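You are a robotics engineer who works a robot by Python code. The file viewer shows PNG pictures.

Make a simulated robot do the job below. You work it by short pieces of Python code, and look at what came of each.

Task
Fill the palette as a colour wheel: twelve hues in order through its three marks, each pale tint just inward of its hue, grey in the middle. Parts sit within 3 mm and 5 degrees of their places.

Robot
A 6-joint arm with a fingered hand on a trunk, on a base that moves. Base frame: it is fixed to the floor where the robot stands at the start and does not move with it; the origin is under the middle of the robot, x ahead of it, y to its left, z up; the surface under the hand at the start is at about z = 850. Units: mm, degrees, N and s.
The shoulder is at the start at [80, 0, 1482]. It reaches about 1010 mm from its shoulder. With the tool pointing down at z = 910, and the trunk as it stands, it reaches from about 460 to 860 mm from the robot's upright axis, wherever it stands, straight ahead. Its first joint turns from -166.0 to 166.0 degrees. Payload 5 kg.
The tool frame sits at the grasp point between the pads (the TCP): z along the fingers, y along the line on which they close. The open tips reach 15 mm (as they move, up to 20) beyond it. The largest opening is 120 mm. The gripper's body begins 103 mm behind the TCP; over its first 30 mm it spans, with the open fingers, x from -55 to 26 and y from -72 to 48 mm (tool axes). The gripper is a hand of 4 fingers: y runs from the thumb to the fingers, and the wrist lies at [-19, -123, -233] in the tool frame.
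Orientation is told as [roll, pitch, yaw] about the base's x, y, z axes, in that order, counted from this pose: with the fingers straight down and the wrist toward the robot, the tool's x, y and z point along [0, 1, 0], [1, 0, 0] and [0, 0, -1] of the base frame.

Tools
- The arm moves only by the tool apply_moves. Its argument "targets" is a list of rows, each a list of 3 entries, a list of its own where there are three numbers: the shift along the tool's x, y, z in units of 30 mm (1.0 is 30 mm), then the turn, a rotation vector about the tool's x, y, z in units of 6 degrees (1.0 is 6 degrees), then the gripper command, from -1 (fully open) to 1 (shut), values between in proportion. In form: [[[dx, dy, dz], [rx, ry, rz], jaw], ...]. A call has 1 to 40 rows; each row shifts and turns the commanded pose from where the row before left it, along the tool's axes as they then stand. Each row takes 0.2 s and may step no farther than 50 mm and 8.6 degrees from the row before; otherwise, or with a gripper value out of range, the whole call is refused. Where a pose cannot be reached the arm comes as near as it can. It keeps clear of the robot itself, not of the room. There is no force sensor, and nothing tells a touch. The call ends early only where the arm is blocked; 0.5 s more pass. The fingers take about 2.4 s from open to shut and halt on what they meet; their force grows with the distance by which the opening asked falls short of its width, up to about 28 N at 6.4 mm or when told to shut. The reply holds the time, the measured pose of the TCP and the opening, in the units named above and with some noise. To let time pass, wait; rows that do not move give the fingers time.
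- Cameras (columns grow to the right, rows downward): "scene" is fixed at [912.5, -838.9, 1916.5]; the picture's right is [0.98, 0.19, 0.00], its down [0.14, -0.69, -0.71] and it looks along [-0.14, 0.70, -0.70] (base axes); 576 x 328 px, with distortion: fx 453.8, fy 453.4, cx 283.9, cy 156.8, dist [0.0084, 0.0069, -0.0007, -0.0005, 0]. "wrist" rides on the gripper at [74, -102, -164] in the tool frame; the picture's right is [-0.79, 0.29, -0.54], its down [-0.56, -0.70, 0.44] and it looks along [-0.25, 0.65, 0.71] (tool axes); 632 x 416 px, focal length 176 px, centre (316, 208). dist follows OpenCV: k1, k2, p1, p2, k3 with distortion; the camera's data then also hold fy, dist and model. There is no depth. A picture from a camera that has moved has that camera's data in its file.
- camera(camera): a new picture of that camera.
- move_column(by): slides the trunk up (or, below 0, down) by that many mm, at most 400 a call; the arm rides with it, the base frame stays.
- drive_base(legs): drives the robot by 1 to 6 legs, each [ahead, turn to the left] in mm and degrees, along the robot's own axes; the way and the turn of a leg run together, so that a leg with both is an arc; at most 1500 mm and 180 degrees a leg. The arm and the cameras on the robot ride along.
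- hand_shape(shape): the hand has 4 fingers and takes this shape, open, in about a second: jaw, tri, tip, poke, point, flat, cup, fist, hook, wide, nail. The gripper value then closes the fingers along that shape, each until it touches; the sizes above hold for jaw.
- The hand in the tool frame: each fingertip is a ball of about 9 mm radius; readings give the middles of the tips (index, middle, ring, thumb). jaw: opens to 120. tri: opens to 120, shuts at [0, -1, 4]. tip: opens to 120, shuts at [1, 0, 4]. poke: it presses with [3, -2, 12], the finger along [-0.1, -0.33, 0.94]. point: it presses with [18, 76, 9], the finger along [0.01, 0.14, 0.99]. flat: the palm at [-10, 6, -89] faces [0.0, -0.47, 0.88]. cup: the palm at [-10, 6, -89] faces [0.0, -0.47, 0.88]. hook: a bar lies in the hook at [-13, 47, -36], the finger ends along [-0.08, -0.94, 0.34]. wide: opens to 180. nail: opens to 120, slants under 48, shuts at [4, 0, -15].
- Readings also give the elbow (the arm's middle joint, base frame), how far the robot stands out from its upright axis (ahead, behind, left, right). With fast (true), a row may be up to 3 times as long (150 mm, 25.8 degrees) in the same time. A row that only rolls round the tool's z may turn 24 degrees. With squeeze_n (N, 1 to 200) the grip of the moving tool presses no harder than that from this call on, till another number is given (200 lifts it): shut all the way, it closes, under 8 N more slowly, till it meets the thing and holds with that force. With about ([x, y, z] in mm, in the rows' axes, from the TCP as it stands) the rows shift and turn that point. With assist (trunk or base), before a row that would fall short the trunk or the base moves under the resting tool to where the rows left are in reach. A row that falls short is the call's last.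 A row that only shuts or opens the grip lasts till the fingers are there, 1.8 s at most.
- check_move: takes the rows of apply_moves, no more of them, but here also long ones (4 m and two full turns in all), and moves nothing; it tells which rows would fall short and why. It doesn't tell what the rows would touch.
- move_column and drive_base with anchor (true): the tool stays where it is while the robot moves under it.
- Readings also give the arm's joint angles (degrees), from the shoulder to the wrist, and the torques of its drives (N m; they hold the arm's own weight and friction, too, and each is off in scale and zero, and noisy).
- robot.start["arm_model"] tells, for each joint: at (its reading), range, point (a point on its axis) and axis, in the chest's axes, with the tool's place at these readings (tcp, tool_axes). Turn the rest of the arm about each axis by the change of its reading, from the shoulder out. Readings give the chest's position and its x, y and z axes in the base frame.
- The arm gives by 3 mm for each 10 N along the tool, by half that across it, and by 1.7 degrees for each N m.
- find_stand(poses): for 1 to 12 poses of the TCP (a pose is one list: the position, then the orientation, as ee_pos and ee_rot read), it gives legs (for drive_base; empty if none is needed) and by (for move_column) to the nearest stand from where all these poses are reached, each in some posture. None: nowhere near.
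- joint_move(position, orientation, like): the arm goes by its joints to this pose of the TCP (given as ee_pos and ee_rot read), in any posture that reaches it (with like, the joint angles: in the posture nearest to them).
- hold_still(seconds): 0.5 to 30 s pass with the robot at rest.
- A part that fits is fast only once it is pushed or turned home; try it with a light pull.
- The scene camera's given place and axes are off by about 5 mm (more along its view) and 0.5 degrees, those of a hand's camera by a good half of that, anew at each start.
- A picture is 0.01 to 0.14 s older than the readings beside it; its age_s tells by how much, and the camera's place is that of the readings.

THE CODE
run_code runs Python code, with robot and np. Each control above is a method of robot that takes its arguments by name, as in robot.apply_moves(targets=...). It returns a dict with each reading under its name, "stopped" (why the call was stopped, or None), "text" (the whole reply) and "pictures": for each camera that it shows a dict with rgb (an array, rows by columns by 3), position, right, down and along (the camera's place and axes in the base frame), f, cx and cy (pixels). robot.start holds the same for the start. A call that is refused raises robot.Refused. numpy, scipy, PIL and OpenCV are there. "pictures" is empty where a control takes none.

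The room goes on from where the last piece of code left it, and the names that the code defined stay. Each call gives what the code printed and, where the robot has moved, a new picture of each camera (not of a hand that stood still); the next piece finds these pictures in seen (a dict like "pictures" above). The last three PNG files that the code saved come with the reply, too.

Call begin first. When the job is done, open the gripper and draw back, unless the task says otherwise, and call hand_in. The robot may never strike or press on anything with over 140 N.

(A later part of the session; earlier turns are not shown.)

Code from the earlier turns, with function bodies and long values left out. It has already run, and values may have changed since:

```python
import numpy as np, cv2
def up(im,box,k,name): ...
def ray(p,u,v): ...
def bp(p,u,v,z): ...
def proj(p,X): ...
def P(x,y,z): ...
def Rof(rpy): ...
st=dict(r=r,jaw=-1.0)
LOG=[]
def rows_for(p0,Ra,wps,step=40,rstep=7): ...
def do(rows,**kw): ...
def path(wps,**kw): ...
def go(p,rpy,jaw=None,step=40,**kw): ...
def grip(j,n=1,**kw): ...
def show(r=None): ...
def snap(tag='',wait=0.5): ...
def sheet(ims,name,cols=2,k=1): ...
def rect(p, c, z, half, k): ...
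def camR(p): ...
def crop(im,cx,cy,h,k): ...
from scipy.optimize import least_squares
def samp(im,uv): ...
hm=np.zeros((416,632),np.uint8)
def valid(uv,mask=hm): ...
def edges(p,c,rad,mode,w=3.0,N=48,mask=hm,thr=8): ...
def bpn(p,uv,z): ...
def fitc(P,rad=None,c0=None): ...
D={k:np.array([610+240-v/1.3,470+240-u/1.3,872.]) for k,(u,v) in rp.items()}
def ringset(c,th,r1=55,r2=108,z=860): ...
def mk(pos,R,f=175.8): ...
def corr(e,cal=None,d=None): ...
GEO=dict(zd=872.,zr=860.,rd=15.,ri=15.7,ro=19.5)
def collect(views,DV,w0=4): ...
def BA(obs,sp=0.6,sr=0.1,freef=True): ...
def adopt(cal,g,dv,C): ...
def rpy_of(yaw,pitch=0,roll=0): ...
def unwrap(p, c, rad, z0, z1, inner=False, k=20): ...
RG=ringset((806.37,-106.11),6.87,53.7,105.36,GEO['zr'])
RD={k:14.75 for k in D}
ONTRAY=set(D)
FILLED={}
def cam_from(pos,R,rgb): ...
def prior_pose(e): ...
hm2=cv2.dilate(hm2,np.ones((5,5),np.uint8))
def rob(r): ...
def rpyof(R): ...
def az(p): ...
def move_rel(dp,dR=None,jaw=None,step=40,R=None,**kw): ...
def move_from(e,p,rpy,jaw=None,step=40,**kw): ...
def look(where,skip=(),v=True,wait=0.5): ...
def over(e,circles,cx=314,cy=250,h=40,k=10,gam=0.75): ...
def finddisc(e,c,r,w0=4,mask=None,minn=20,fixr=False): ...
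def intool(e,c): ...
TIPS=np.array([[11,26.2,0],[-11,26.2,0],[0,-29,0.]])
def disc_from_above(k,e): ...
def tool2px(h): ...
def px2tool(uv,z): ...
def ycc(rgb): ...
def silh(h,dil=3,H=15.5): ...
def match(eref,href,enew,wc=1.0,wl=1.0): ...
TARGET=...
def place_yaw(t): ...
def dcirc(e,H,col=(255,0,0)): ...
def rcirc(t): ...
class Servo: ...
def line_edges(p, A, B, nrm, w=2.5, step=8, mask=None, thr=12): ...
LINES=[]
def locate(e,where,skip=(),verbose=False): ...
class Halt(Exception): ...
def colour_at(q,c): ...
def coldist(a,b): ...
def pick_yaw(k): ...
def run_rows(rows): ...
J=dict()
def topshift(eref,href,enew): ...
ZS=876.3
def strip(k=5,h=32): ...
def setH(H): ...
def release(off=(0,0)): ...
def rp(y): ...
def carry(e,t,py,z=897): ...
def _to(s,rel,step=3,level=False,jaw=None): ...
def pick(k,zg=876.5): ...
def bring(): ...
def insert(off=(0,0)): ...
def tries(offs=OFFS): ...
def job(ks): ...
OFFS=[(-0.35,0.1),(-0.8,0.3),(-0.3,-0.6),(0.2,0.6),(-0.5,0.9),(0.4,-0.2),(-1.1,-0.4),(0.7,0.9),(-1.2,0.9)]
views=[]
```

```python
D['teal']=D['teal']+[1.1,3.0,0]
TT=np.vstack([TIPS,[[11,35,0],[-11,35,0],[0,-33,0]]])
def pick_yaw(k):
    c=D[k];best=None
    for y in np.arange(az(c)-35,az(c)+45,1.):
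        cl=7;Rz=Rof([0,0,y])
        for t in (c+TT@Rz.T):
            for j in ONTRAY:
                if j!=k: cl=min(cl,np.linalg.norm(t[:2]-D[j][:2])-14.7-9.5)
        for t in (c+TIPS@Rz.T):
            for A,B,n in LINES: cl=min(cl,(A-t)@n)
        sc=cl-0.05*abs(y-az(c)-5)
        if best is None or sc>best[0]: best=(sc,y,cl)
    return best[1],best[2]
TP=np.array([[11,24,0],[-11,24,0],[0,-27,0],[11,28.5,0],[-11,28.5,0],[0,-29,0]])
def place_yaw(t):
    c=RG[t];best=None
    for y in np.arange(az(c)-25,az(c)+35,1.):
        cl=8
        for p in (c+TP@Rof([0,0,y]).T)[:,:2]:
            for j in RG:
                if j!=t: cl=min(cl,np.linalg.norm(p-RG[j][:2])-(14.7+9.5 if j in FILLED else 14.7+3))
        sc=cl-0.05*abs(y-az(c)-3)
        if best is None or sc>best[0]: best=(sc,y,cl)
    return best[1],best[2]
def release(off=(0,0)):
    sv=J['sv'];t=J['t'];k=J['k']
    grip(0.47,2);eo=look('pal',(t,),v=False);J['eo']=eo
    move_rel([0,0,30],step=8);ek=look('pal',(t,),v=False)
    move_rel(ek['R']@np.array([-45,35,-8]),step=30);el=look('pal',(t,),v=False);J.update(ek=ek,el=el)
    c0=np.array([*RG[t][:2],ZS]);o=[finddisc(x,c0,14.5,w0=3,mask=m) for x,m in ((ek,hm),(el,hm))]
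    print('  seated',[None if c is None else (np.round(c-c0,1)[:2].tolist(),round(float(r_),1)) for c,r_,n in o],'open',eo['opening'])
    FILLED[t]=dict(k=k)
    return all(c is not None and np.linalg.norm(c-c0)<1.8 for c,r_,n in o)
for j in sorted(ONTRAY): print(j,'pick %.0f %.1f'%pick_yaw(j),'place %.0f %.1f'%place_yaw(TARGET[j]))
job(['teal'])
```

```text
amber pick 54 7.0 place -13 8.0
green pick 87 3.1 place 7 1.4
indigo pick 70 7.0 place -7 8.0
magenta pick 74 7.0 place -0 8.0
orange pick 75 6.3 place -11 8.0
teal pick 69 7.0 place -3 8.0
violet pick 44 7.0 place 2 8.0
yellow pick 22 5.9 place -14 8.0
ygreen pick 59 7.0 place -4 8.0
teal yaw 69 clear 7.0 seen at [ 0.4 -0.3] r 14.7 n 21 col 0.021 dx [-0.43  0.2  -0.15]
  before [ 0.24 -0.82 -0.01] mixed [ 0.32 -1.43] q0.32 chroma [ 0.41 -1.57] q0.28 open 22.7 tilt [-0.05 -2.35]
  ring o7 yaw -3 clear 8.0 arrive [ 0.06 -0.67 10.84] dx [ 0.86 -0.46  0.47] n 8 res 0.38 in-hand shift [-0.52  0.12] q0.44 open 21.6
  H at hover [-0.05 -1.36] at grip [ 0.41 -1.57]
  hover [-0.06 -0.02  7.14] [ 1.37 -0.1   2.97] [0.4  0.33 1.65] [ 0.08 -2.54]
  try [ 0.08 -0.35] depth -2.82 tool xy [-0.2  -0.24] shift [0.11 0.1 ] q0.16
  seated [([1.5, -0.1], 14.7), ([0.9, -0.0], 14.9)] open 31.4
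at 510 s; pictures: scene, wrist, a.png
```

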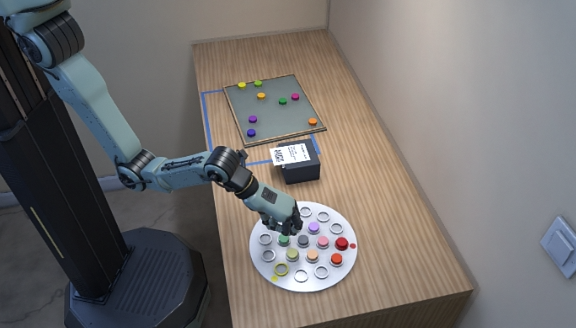

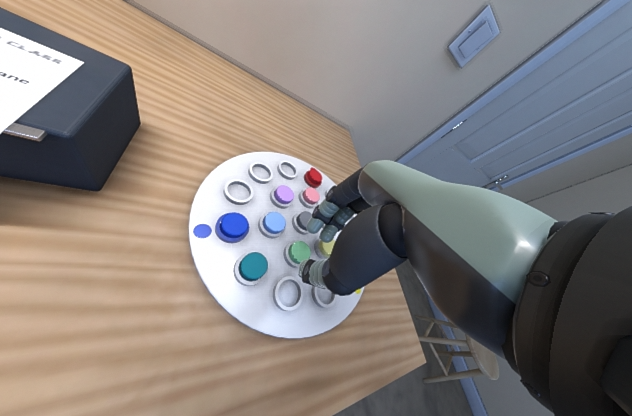

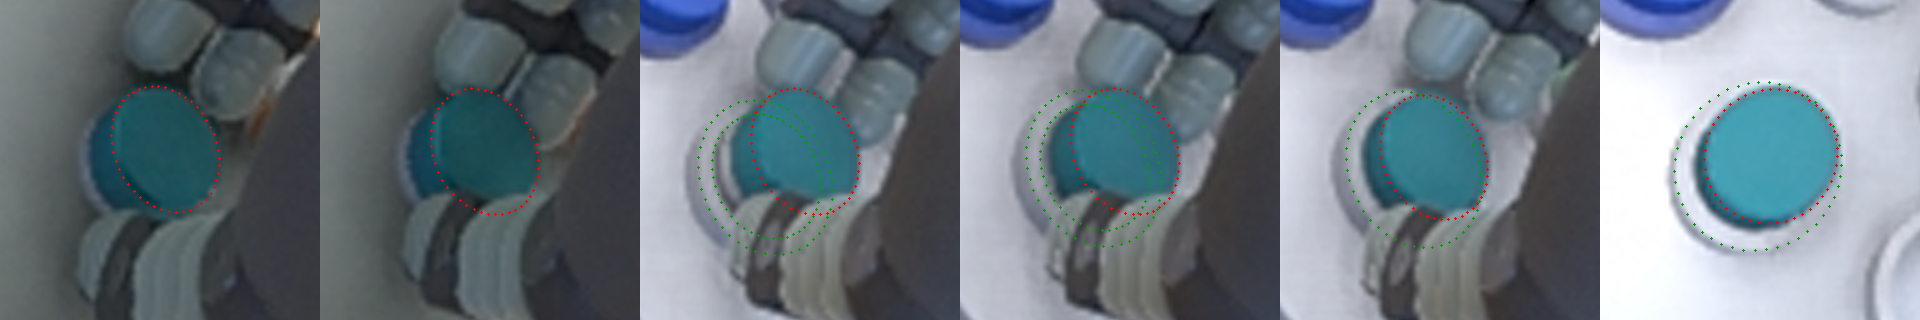

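```python
def place_yaw(t):
    c=RG[t];best=None
    for y in np.arange(az(c)-38,az(c)+38,1.):
        cl=7
        for p in (c+TP@Rof([0,0,y]).T)[:,:2]:
            for j in RG:
                if j!=t: cl=min(cl,np.linalg.norm(p-RG[j][:2])-(14.7+9.5 if j in FILLED else 14.7+3))
        sc=cl-0.05*abs(y-az(c)-3)
        if best is None or sc>best[0]: best=(sc,y,cl)
    return best[1],best[2]
print(place_yaw('o6'))
job(['magenta','green','orange'])
```

```text
(np.float64(-46.999265355788715), np.float64(6.289215536992835))
magenta yaw 74 clear 7.0 seen at [0.9  0.59] r 13.9 n 38 col 0.018 dx [-0.25  0.3  -0.23]
  before [ 0.2   0.08 -0.71] mixed [0.21 0.87] q0.34 chroma [0.23 0.64] q0.23 open 23.5 tilt [-0.2  -2.56]
  ring o11 yaw -0 clear 7.0 arrive [-0.14 -0.76 11.99] dx [-1.25 -0.29  0.39] n 15 res 0.25 in-hand shift [-0.03 -0.34] q0.38 open 20.6
  H at hover [0.6  0.33] at grip [0.23 0.64]
  hover [-0.3   0.26  8.22] [ 0.14 -0.74  3.07] [ 0.01 -0.52  1.95] [-0.05 -2.57]
  try [ 0.1  -0.35] depth -3.57 tool xy [ 0.25 -0.3 ] shift [-0.86  0.06] q0.15
  seated [([0.6, 0.1], 14.9), ([0.7, 0.2], 14.8)] open 31.3
green yaw 48 clear 7.0 seen at [-0.12  0.08] r 14.6 n 35 col 0.008 dx [-0.34 -0.13 -0.11]
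  before [-0.13  0.24 -0.08] mixed [0.14 0.98] q0.31 chroma [0.17 0.7 ] q0.31 open 22.5 tilt [-0.03 -2.7 ]
  ring o6 yaw -47 clear 6.3 arrive [ 2.18  0.59 13.65] dx [ 0.81 -0.45  0.94] n 19 res 0.32 in-hand shift [-0.5  -0.26] q0.47 open 21.5
  H at hover [-0.19  0.56] at grip [0.17 0.7 ]
  hover [-0.11 -0.01  7.28] [-0.57 -0.15  3.52] [-0.23 -0.22  1.48] [-0.42 -2.79]
  try [-0.19 -0.31] depth -3.24 tool xy [-0.35  0.12] shift [0.25 0.13] q0.19
  seated [([0.6, -0.1], 14.9), ([0.3, 0.0], 14.9)] open 33.2
orange yaw 30 clear 6.2 seen at [-0.07  0.58] r 14.5 n 35 col 0.053 dx [-0.32 -0.06 -0.11]
  before [ 0.18 -0.45 -0.4 ] mixed [0.07 2.2 ] q0.34 chroma [0.14 1.9 ] q0.22 open 23.2 tilt [ 0.44 -2.1 ]
  ring o2 yaw -11 clear 7.0 arrive [-4.77 -1.03 15.33] dx [-0.74  0.48 -0.32] n 16 res 0.19 in-hand shift [ 0.2  -0.16] q0.40 open 22.6
  H at hover [0.49 1.52] at grip [0.14 1.9 ]
  hover [ 2.   -0.55  7.56] [-1.14  0.06  4.46] [-0.13  0.29  1.99] [ 0.64 -2.15]
  try [ 0.03 -0.36] depth -3.02 tool xy [0.34 0.27] shift [-0.29  0.1 ] q0.10
  seated [([0.7, -0.2], 14.9), ([0.7, 0.5], 14.7)] open 31.1
at 595 s; pictures: scene, wrist, a.png
```

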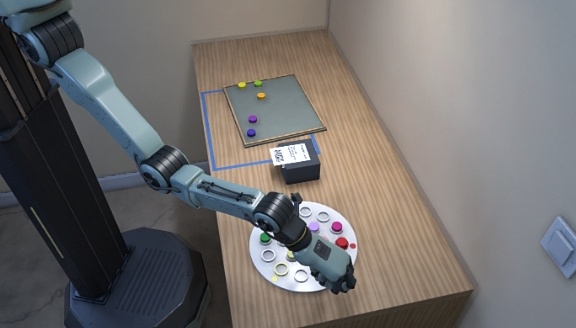

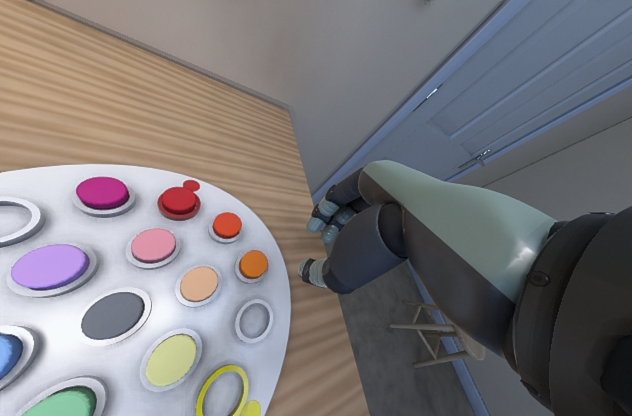

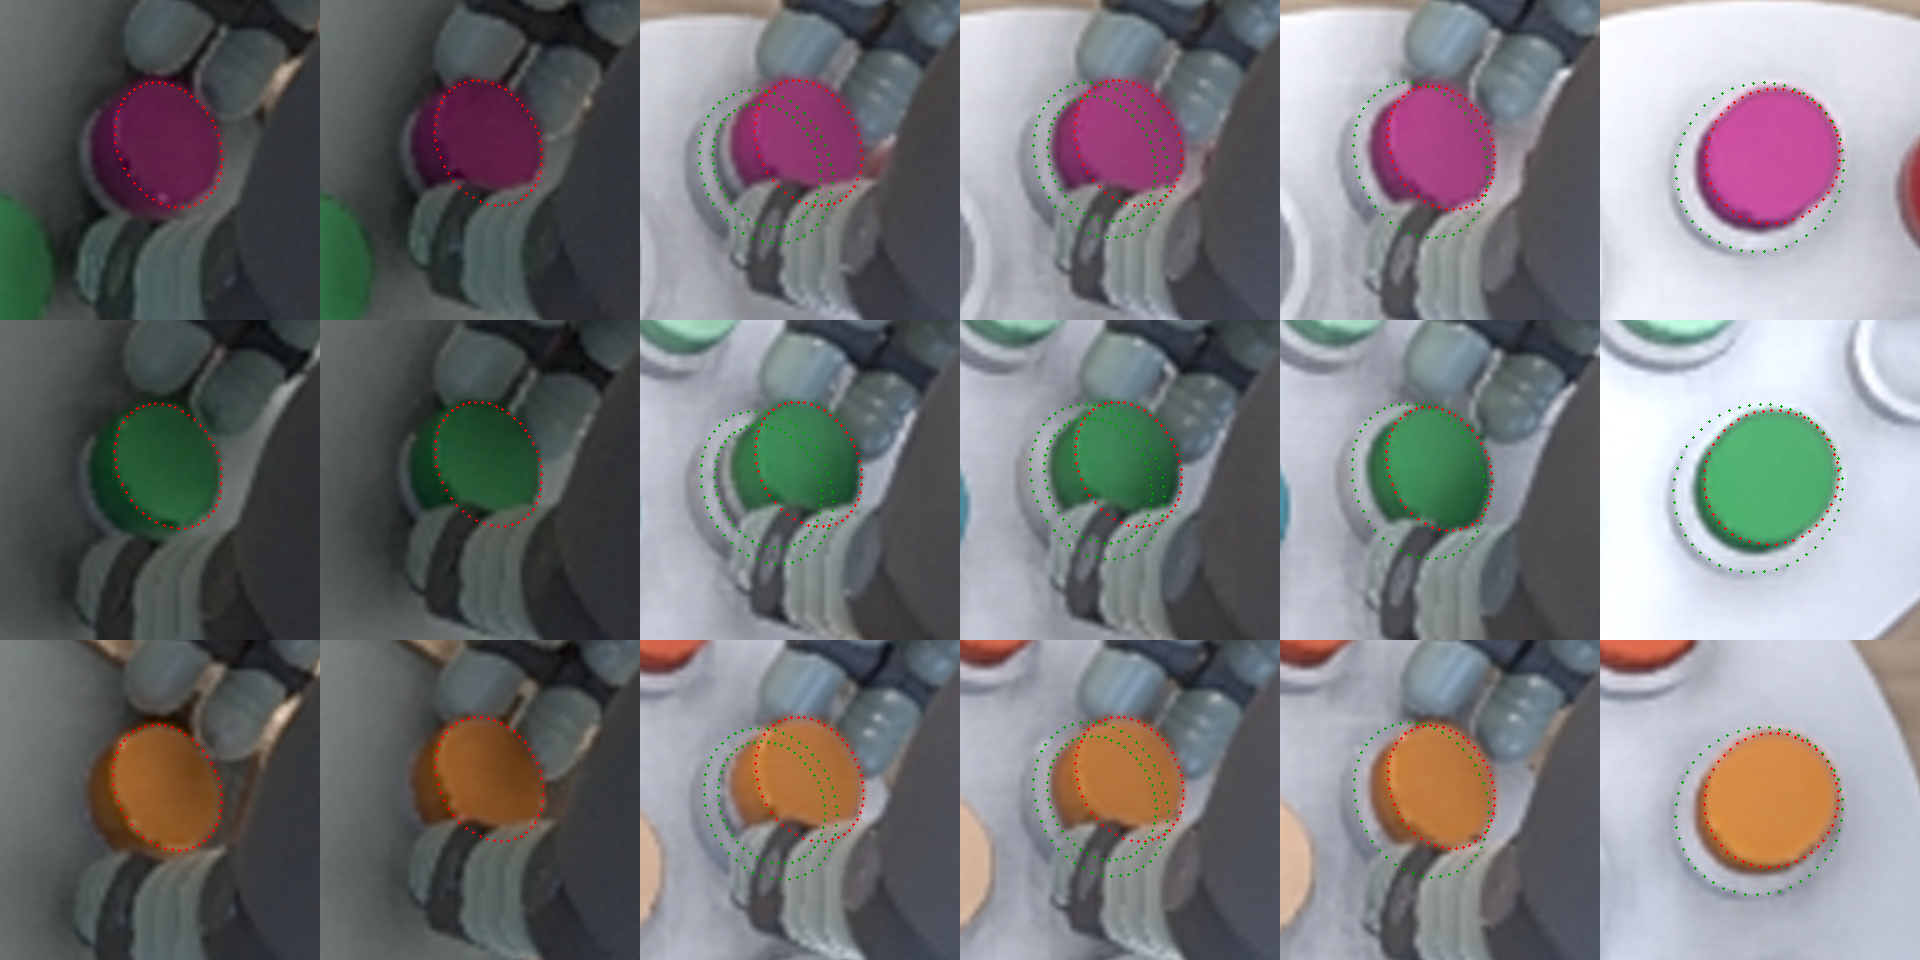

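```python
job(['ygreen','yellow','amber'])
```

```text
ygreen yaw 59 clear 7.0 seen at [-0.56  0.24] r 14.4 n 35 col 0.010 dx [ 0.64 -0.89  0.07]
  before [-0.19  0.23  0.23] mixed [-0.42  1.9 ] q0.32 chroma [-0.56  1.73] q0.22 open 23.4 tilt [ 0.06 -2.3 ]
  ring o5 yaw -9 clear 7.0 arrive [-1.69  0.77 10.35] dx [-0.36  0.    0.45] n 17 res 0.30 in-hand shift [-0.13 -0.21] q0.40 open 23.8
  H at hover [-0.76  1.52] at grip [-0.56  1.73]
  hover [0.23 0.3  7.27] [ 0.36 -0.41  4.09] [ 0.29 -0.05  2.3 ] [ 0.4  -2.12]
  try [ 0.04 -0.36] depth -3.25 tool xy [-0.42 -0.73] shift [-0.06  0.15] q0.13
  seated [([-0.8, -1.3], 14.8), ([0.2, -0.5], 14.8)] open 32.3
yellow yaw 37 clear 7.0 seen at [0.18 0.47] r 14.9 n 33 col 0.009 dx [ 0.36 -0.08 -0.25]
  before [ 0.6   0.1  -0.61] mixed [0.82 0.65] q0.27 chroma [0.8  0.63] q0.22 open 22.8 tilt [ 0.16 -2.94]
  ring o4 yaw -12 clear 7.0 arrive [-1.18  0.9  16.49] dx [ 0.13 -0.1   0.47] n 18 res 0.25 in-hand shift [-0.2   0.01] q0.31 open 23.0
  H at hover [0.43 0.86] at grip [0.8  0.63]
  hover [-0.45 -0.01  6.32] [-0.3  -0.18  3.61] [-0.09 -0.5   1.55] [ 0.31 -2.95]
  try [ 0.03 -0.36] depth -2.90 tool xy [-0.69  0.4 ] shift [-0.25  0.17] q0.41
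  seated [([-0.2, 0.8], 14.3), ([-0.0, 0.3], 14.5)] open 32.7
amber yaw 54 clear 7.0 seen at [-0.63  0.21] r 14.1 n 34 col 0.012 dx [ 0.42  0.15 -0.16]
  before [ 0.23 -0.61  0.1 ] mixed [-0.03 -0.64] q0.26 chroma [-0.17 -0.63] q0.16 open 23.0 tilt [-0.  -2.6]
  ring o3 yaw -34 clear 7.0 arrive [-0.67 -0.18 14.77] dx [ 0.24 -0.57  0.34] n 15 res 0.18 in-hand shift [ 0.05 -0.18] q0.46 open 23.0
  H at hover [-0.1  -0.93] at grip [-0.17 -0.63]
  hover [-0.59 -0.48  7.06] [0.87 0.73 5.11] [ 1.12 -0.29  2.15] [-0.11 -2.51]
  try [-0.11 -0.35] depth -3.18 tool xy [-0.29  0.27] shift [-0.   -0.22] q0.12
  seated [([-0.2, -1.0], 14.8), ([0.6, -0.6], 14.6)] open 31.1
at 683 s; pictures: scene, wrist, a.png
```

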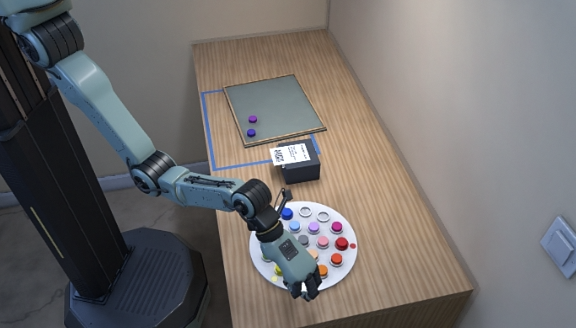

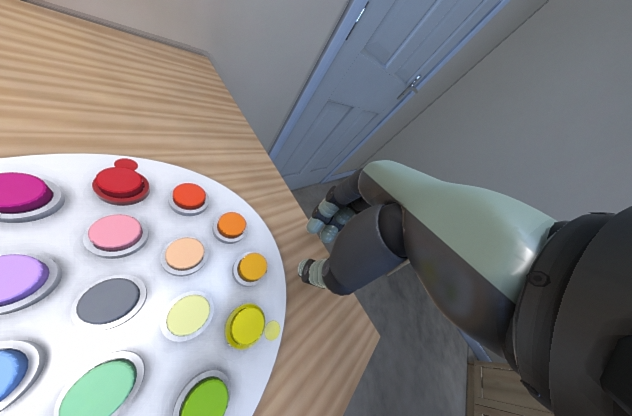

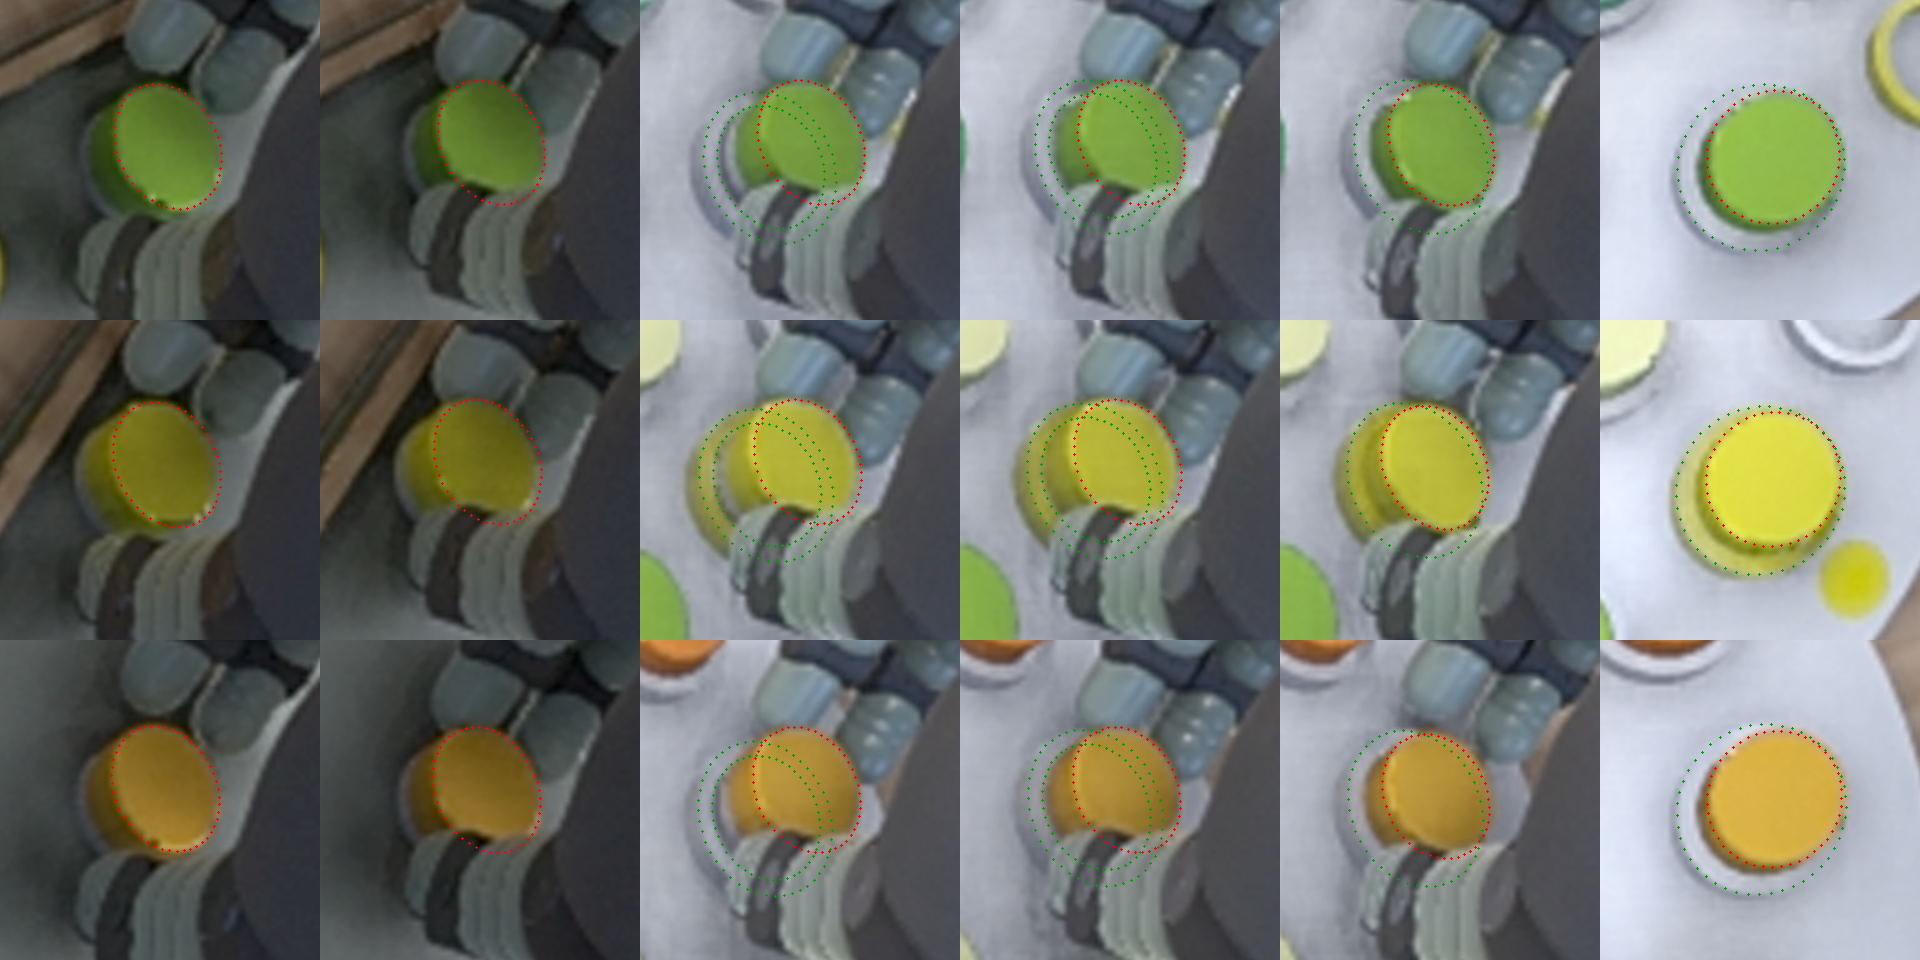

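```python
res={}
for a,b in (('violet','indigo'),('indigo','violet')):
    c1=place_yaw(TARGET[a]);FILLED[TARGET[a]]=dict(k=a);c2=place_yaw(TARGET[b]);del FILLED[TARGET[a]]
    print(a,c1,pick_yaw(a),b,c2);res[(a,b)]=min(c1[1],c2[1])
order=list(max(res,key=res.get));print(order)
D['indigo']=D['indigo']+[-0.4,0.05,0];D['violet']=D['violet']+[-0.3,-0.2,0]
job(order)
```

```text
violet (np.float64(11.302023591562133), 7) (np.float64(44.471807654539255), 7) indigo (np.float64(-8.12282080702311), np.float64(4.063851675818011))
indigo (np.float64(-4.1228208070231105), np.float64(6.979651675001062)) (np.float64(69.75405713897237), np.float64(6.991056973864205)) violet (np.float64(18.302023591562133), 7)
['indigo', 'violet']
indigo yaw 71 clear 7.0 seen at [ 0.78 -0.87] r 14.4 n 30 col 0.012 dx [0.02 0.23 0.21]
  before [ 0.26  0.37 -0.47] mixed [-0.22  1.37] q0.25 chroma [-0.15  1.23] q0.28 open 22.4 tilt [-0.18 -2.7 ]
  ring o9 yaw -4 clear 7.0 arrive [-0.56 -0.49 15.02] dx [ 0.29 -0.25 -0.29] n 7 res 0.29 in-hand shift [-0.56  0.33] q0.40 open 22.3
  H at hover [-0.54  1.55] at grip [-0.15  1.23]
  hover [ 0.83 -0.41  6.69] [-0.28  0.58  4.72] [-0.11 -1.01  1.22] [-0.43 -2.45]
  try [ 0.07 -0.36] depth -3.05 tool xy [-0.62  0.29] shift [-0.31  0.06] q0.14
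  seated [([-0.7, -0.1], 14.7), ([-0.6, 0.1], 15.0)] open 32.1
violet yaw 44 clear 7.0 seen at [ 0.79 -0.68] r 14.1 n 33 col 0.014 dx [0.04 0.3  0.2 ]
  before [-0.24  0.04 -0.62] mixed [-0.58 -0.38] q0.29 chroma [-0.62 -0.64] q0.27 open 19.7 tilt [ 0.09 -2.6 ]
  ring o10 yaw 18 clear 7.0 arrive [-0.28 -0.6  11.68] dx [-0.66 -0.33 -0.73] n 10 res 0.28 in-hand shift [ 0.11 -0.26] q0.39 open 18.9
HALT disc moved in hand
at 725 s; pictures: scene, wrist, a.png
```

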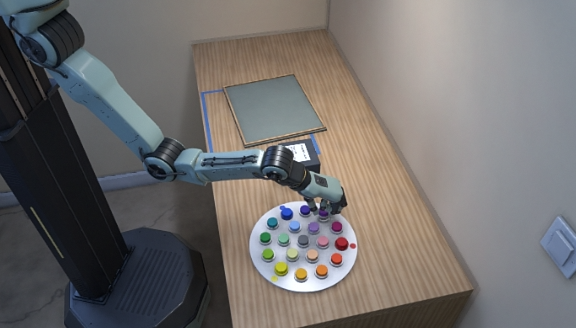

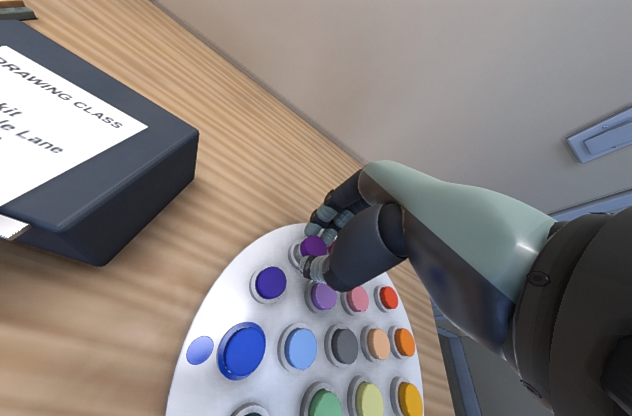

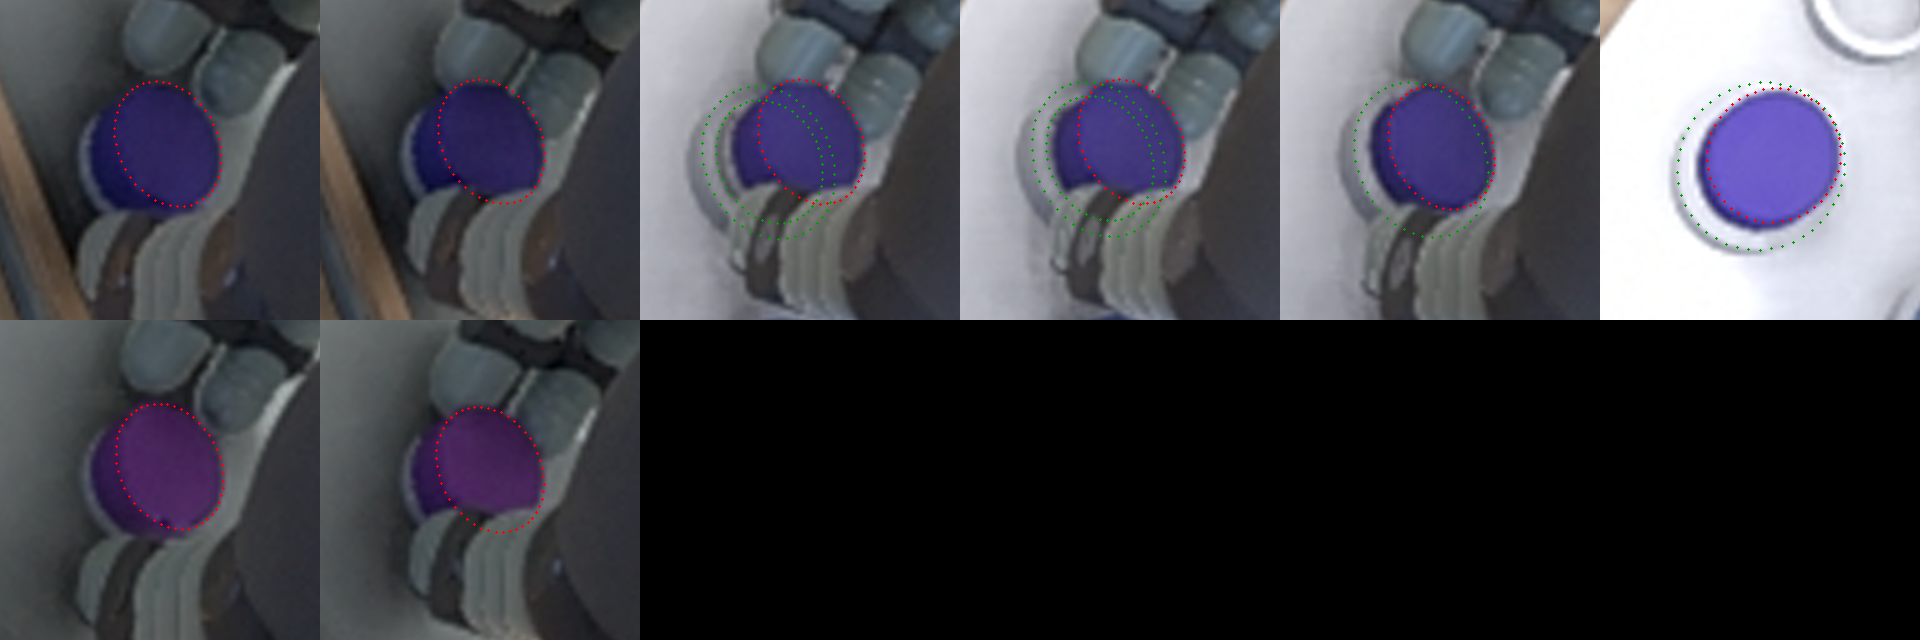

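```python
sv=J['sv'];H=J['H']
sv.to([0,0,7],step=4,level=True);a=sv.see();ea=sv.e
sv.to([0,0,4]);b=sv.see()
Hh=np.mean([match(J['e1'],J['h1'],x,1,0)[0] for x in (ea,sv.e)],0);print(Hh,H);setH((Hh+H)/2)
sv.to([0,0,2.0]);c=sv.see();J['eh']=sv.e;print(a,b,c)
ok=tries(OFFS[:5]);print(ok)
if ok: print(release())
sheet(strip(5,32),'a.png',6)
```

```text
[-0.57 -0.85 -0.62] [-0.62 -0.64 -0.62]
[ 0.06 -0.52  7.43] [0.55 0.13 3.86] [0.66 0.1  2.24]
  try [ 0.2 -0.3] depth -3.48 tool xy [-0.14 -0.02] shift [-0.17  0.13] q0.14
True
  seated [([0.7, -0.7], 15.0), ([0.5, 0.0], 14.7)] open 34.0
True
at 736 s; pictures: scene, wrist, a.png
```

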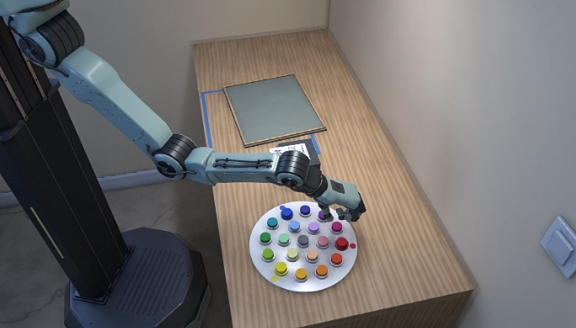

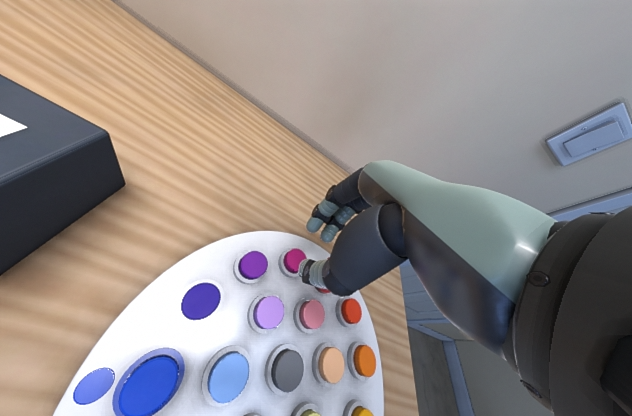

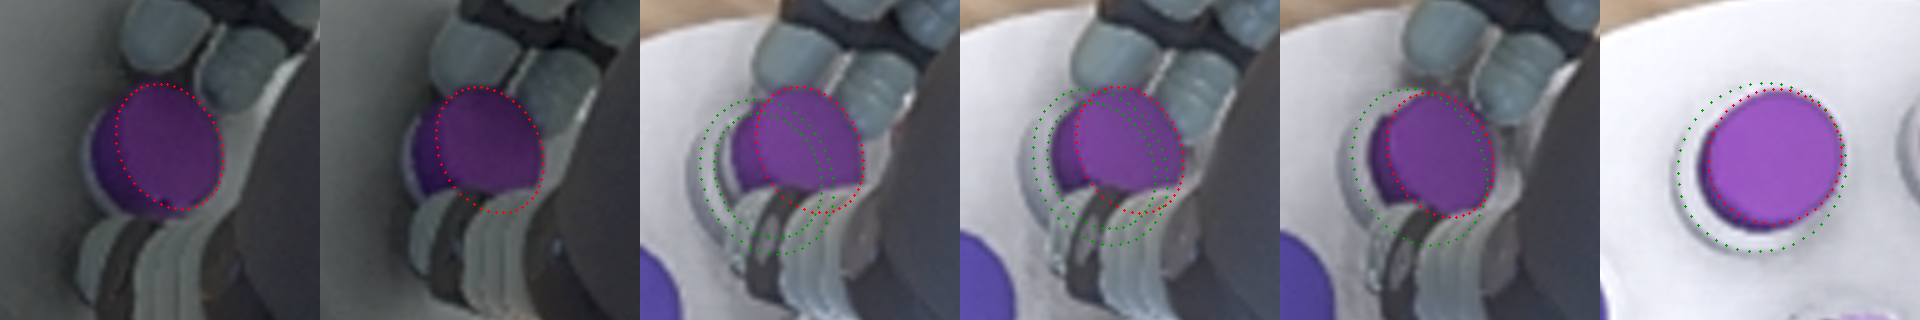

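```python
move_rel([0,0,35],step=15)
FV=[]
for p,y in [([900,-170,950],-10),([880,-240,950],-25),([800,-240,945],-20),([760,-200,960],-10),([740,-230,945],-45),([900,-100,945],25),([830,-130,960],20),([915,-215,950],0),([830,-200,990],-5)]:
    go(p,rp(y),0.4,step=30);FV.append(look('pal',(),v=False));print(FV[-1]['dx'][:3],FV[-1]['n'],st['r']['elbow'])
OUT={}
for k,t in TARGET.items():
    c0=np.array([*RG[t][:2],ZS]);ob=[]
    for x in FV:
        c,r_,n=finddisc(x,c0,14.6,w0=2.5,mask=hm2,minn=32)
        if c is not None: ob.append((x['cam'],edges(x['cam'],c,14.6,'disc',w=1.5,mask=hm2)))
    def f(v):
        nrm=np.array([v[3],v[4],1.]);nrm/=np.linalg.norm(nrm);c=c0+v[:3];o=[]
        for q,uv in ob:
            d=np.c_[(uv[:,0]-q['cx'])/q['f'],(uv[:,1]-q['cy'])/q['f'],np.ones(len(uv))]@camR(q).T
            P=q['position']+d*(((c-q['position'])@nrm)/(d@nrm))[:,None];o.append(np.linalg.norm(P-c,axis=1)-v[5])
        return np.concatenate(o)
    s=least_squares(f,[0,0,0,0,0,14.6],loss='soft_l1',f_scale=.3,x_scale=[1,1,1,.05,.05,1]);v=s.x;OUT[k]=v
    print('%-8s %-4s views %d  off %.1f %.1f  dz %.1f  tilt %.1f (%.1f %.1f)  r %.1f'%(k,t,len(ob),v[0],v[1],v[2],np.degrees(np.hypot(v[3],v[4])),np.degrees(v[3]),np.degrees(v[4]),v[5]))
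sheet([rect(FV[-1]['cam'],(806,-106),ZS,165,3.5)],'a.png',1)
sheet([cv2.resize(FV[i]['pic']['rgb'][100:416,0:400],None,fx=2.4,fy=2.4,interpolation=cv2.INTER_CUBIC) for i in (2,3,4,6)],'b.png',2)
```

```text
[-0.43  0.8  -0.26] 13 [452.6, -75.4, 1077.7]
[-0.32 -0.03 -0.43] 13 [441.1, -92.4, 1069.5]
[0.05 0.04 0.02] 17 [385.5, -94.1, 1030.4]
[ 0.22 -0.13  0.12] 17 [356.2, -75.8, 1007.8]
[ 0.3   0.39 -0.77] 17 [351.2, -55.8, 1000.7]
[-0.75  0.17 -0.55] 14 [464.8, -85.2, 1094.4]
[-0.86  0.   -0.57] 15 [414.8, -89.4, 1051.2]
[-0.51  0.43 -0.44] 14 [468.3, -115.2, 1106.3]
[-0.07  0.73 -0.84] 17 [418.6, -96.0, 1053.5]
red      o0   views 7  off -0.3 0.6  dz 1.0  tilt 0.6 (-0.6 0.1)  r 14.4
redor    o1   views 7  off -0.0 0.5  dz 0.6  tilt 1.7 (0.9 1.4)  r 14.8
orange   o2   views 7  off 0.3 0.4  dz 1.0  tilt 1.6 (-1.1 1.1)  r 14.6
amber    o3   views 8  off -0.2 -0.0  dz 1.5  tilt 1.4 (1.1 0.9)  r 14.5
yellow   o4   views 5  off -0.3 0.4  dz -0.1  tilt 2.5 (2.4 0.6)  r 14.5
ygreen   o5   views 5  off -0.5 -0.1  dz 2.6  tilt 5.7 (0.7 5.6)  r 14.6
green    o6   views 5  off 0.1 -0.0  dz -2.6  tilt 5.6 (-4.0 -4.0)  r 15.3
teal     o7   views 5  off 0.4 -0.1  dz 1.5  tilt 3.7 (1.7 3.3)  r 14.8
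blue     o8   views 4  off -0.2 -0.1  dz 0.7  tilt 5.9 (-0.4 -5.9)  r 14.5
indigo   o9   views 5  off -0.6 0.2  dz 0.7  tilt 3.3 (1.9 2.8)  r 14.9
violet   o10  views 7  off 0.3 -0.2  dz 0.7  tilt 1.2 (-0.0 1.2)  r 14.7
magenta  o11  views 9  off 0.3 0.4  dz 0.8  tilt 1.3 (0.2 1.2)  r 14.7
pink     i0   views 9  off -0.4 -0.1  dz 0.7  tilt 1.2 (-0.4 -1.1)  r 14.2
peach    i2   views 8  off -0.6 0.7  dz 0.0  tilt 1.6 (-0.5 1.5)  r 14.2
cream    i4   views 9  off -0.2 0.2  dz -0.0  tilt 1.4 (-0.1 1.4)  r 14.4
mint     i6   views 6  off -0.2 0.4  dz -0.5  tilt 5.3 (-1.2 -5.2)  r 14.5
sky      i8   views 8  off -0.4 0.0  dz -0.5  tilt 10.2 (1.3 -10.1)  r 14.4
lilac    i10  views 9  off -0.0 -0.5  dz -0.5  tilt 1.8 (0.8 -1.6)  r 14.2
grey     c    views 9  off -0.2 -0.4  dz 0.6  tilt 3.2 (1.8 2.7)  r 15.0
at 754 s; pictures: scene, wrist, a.png, b.png
```

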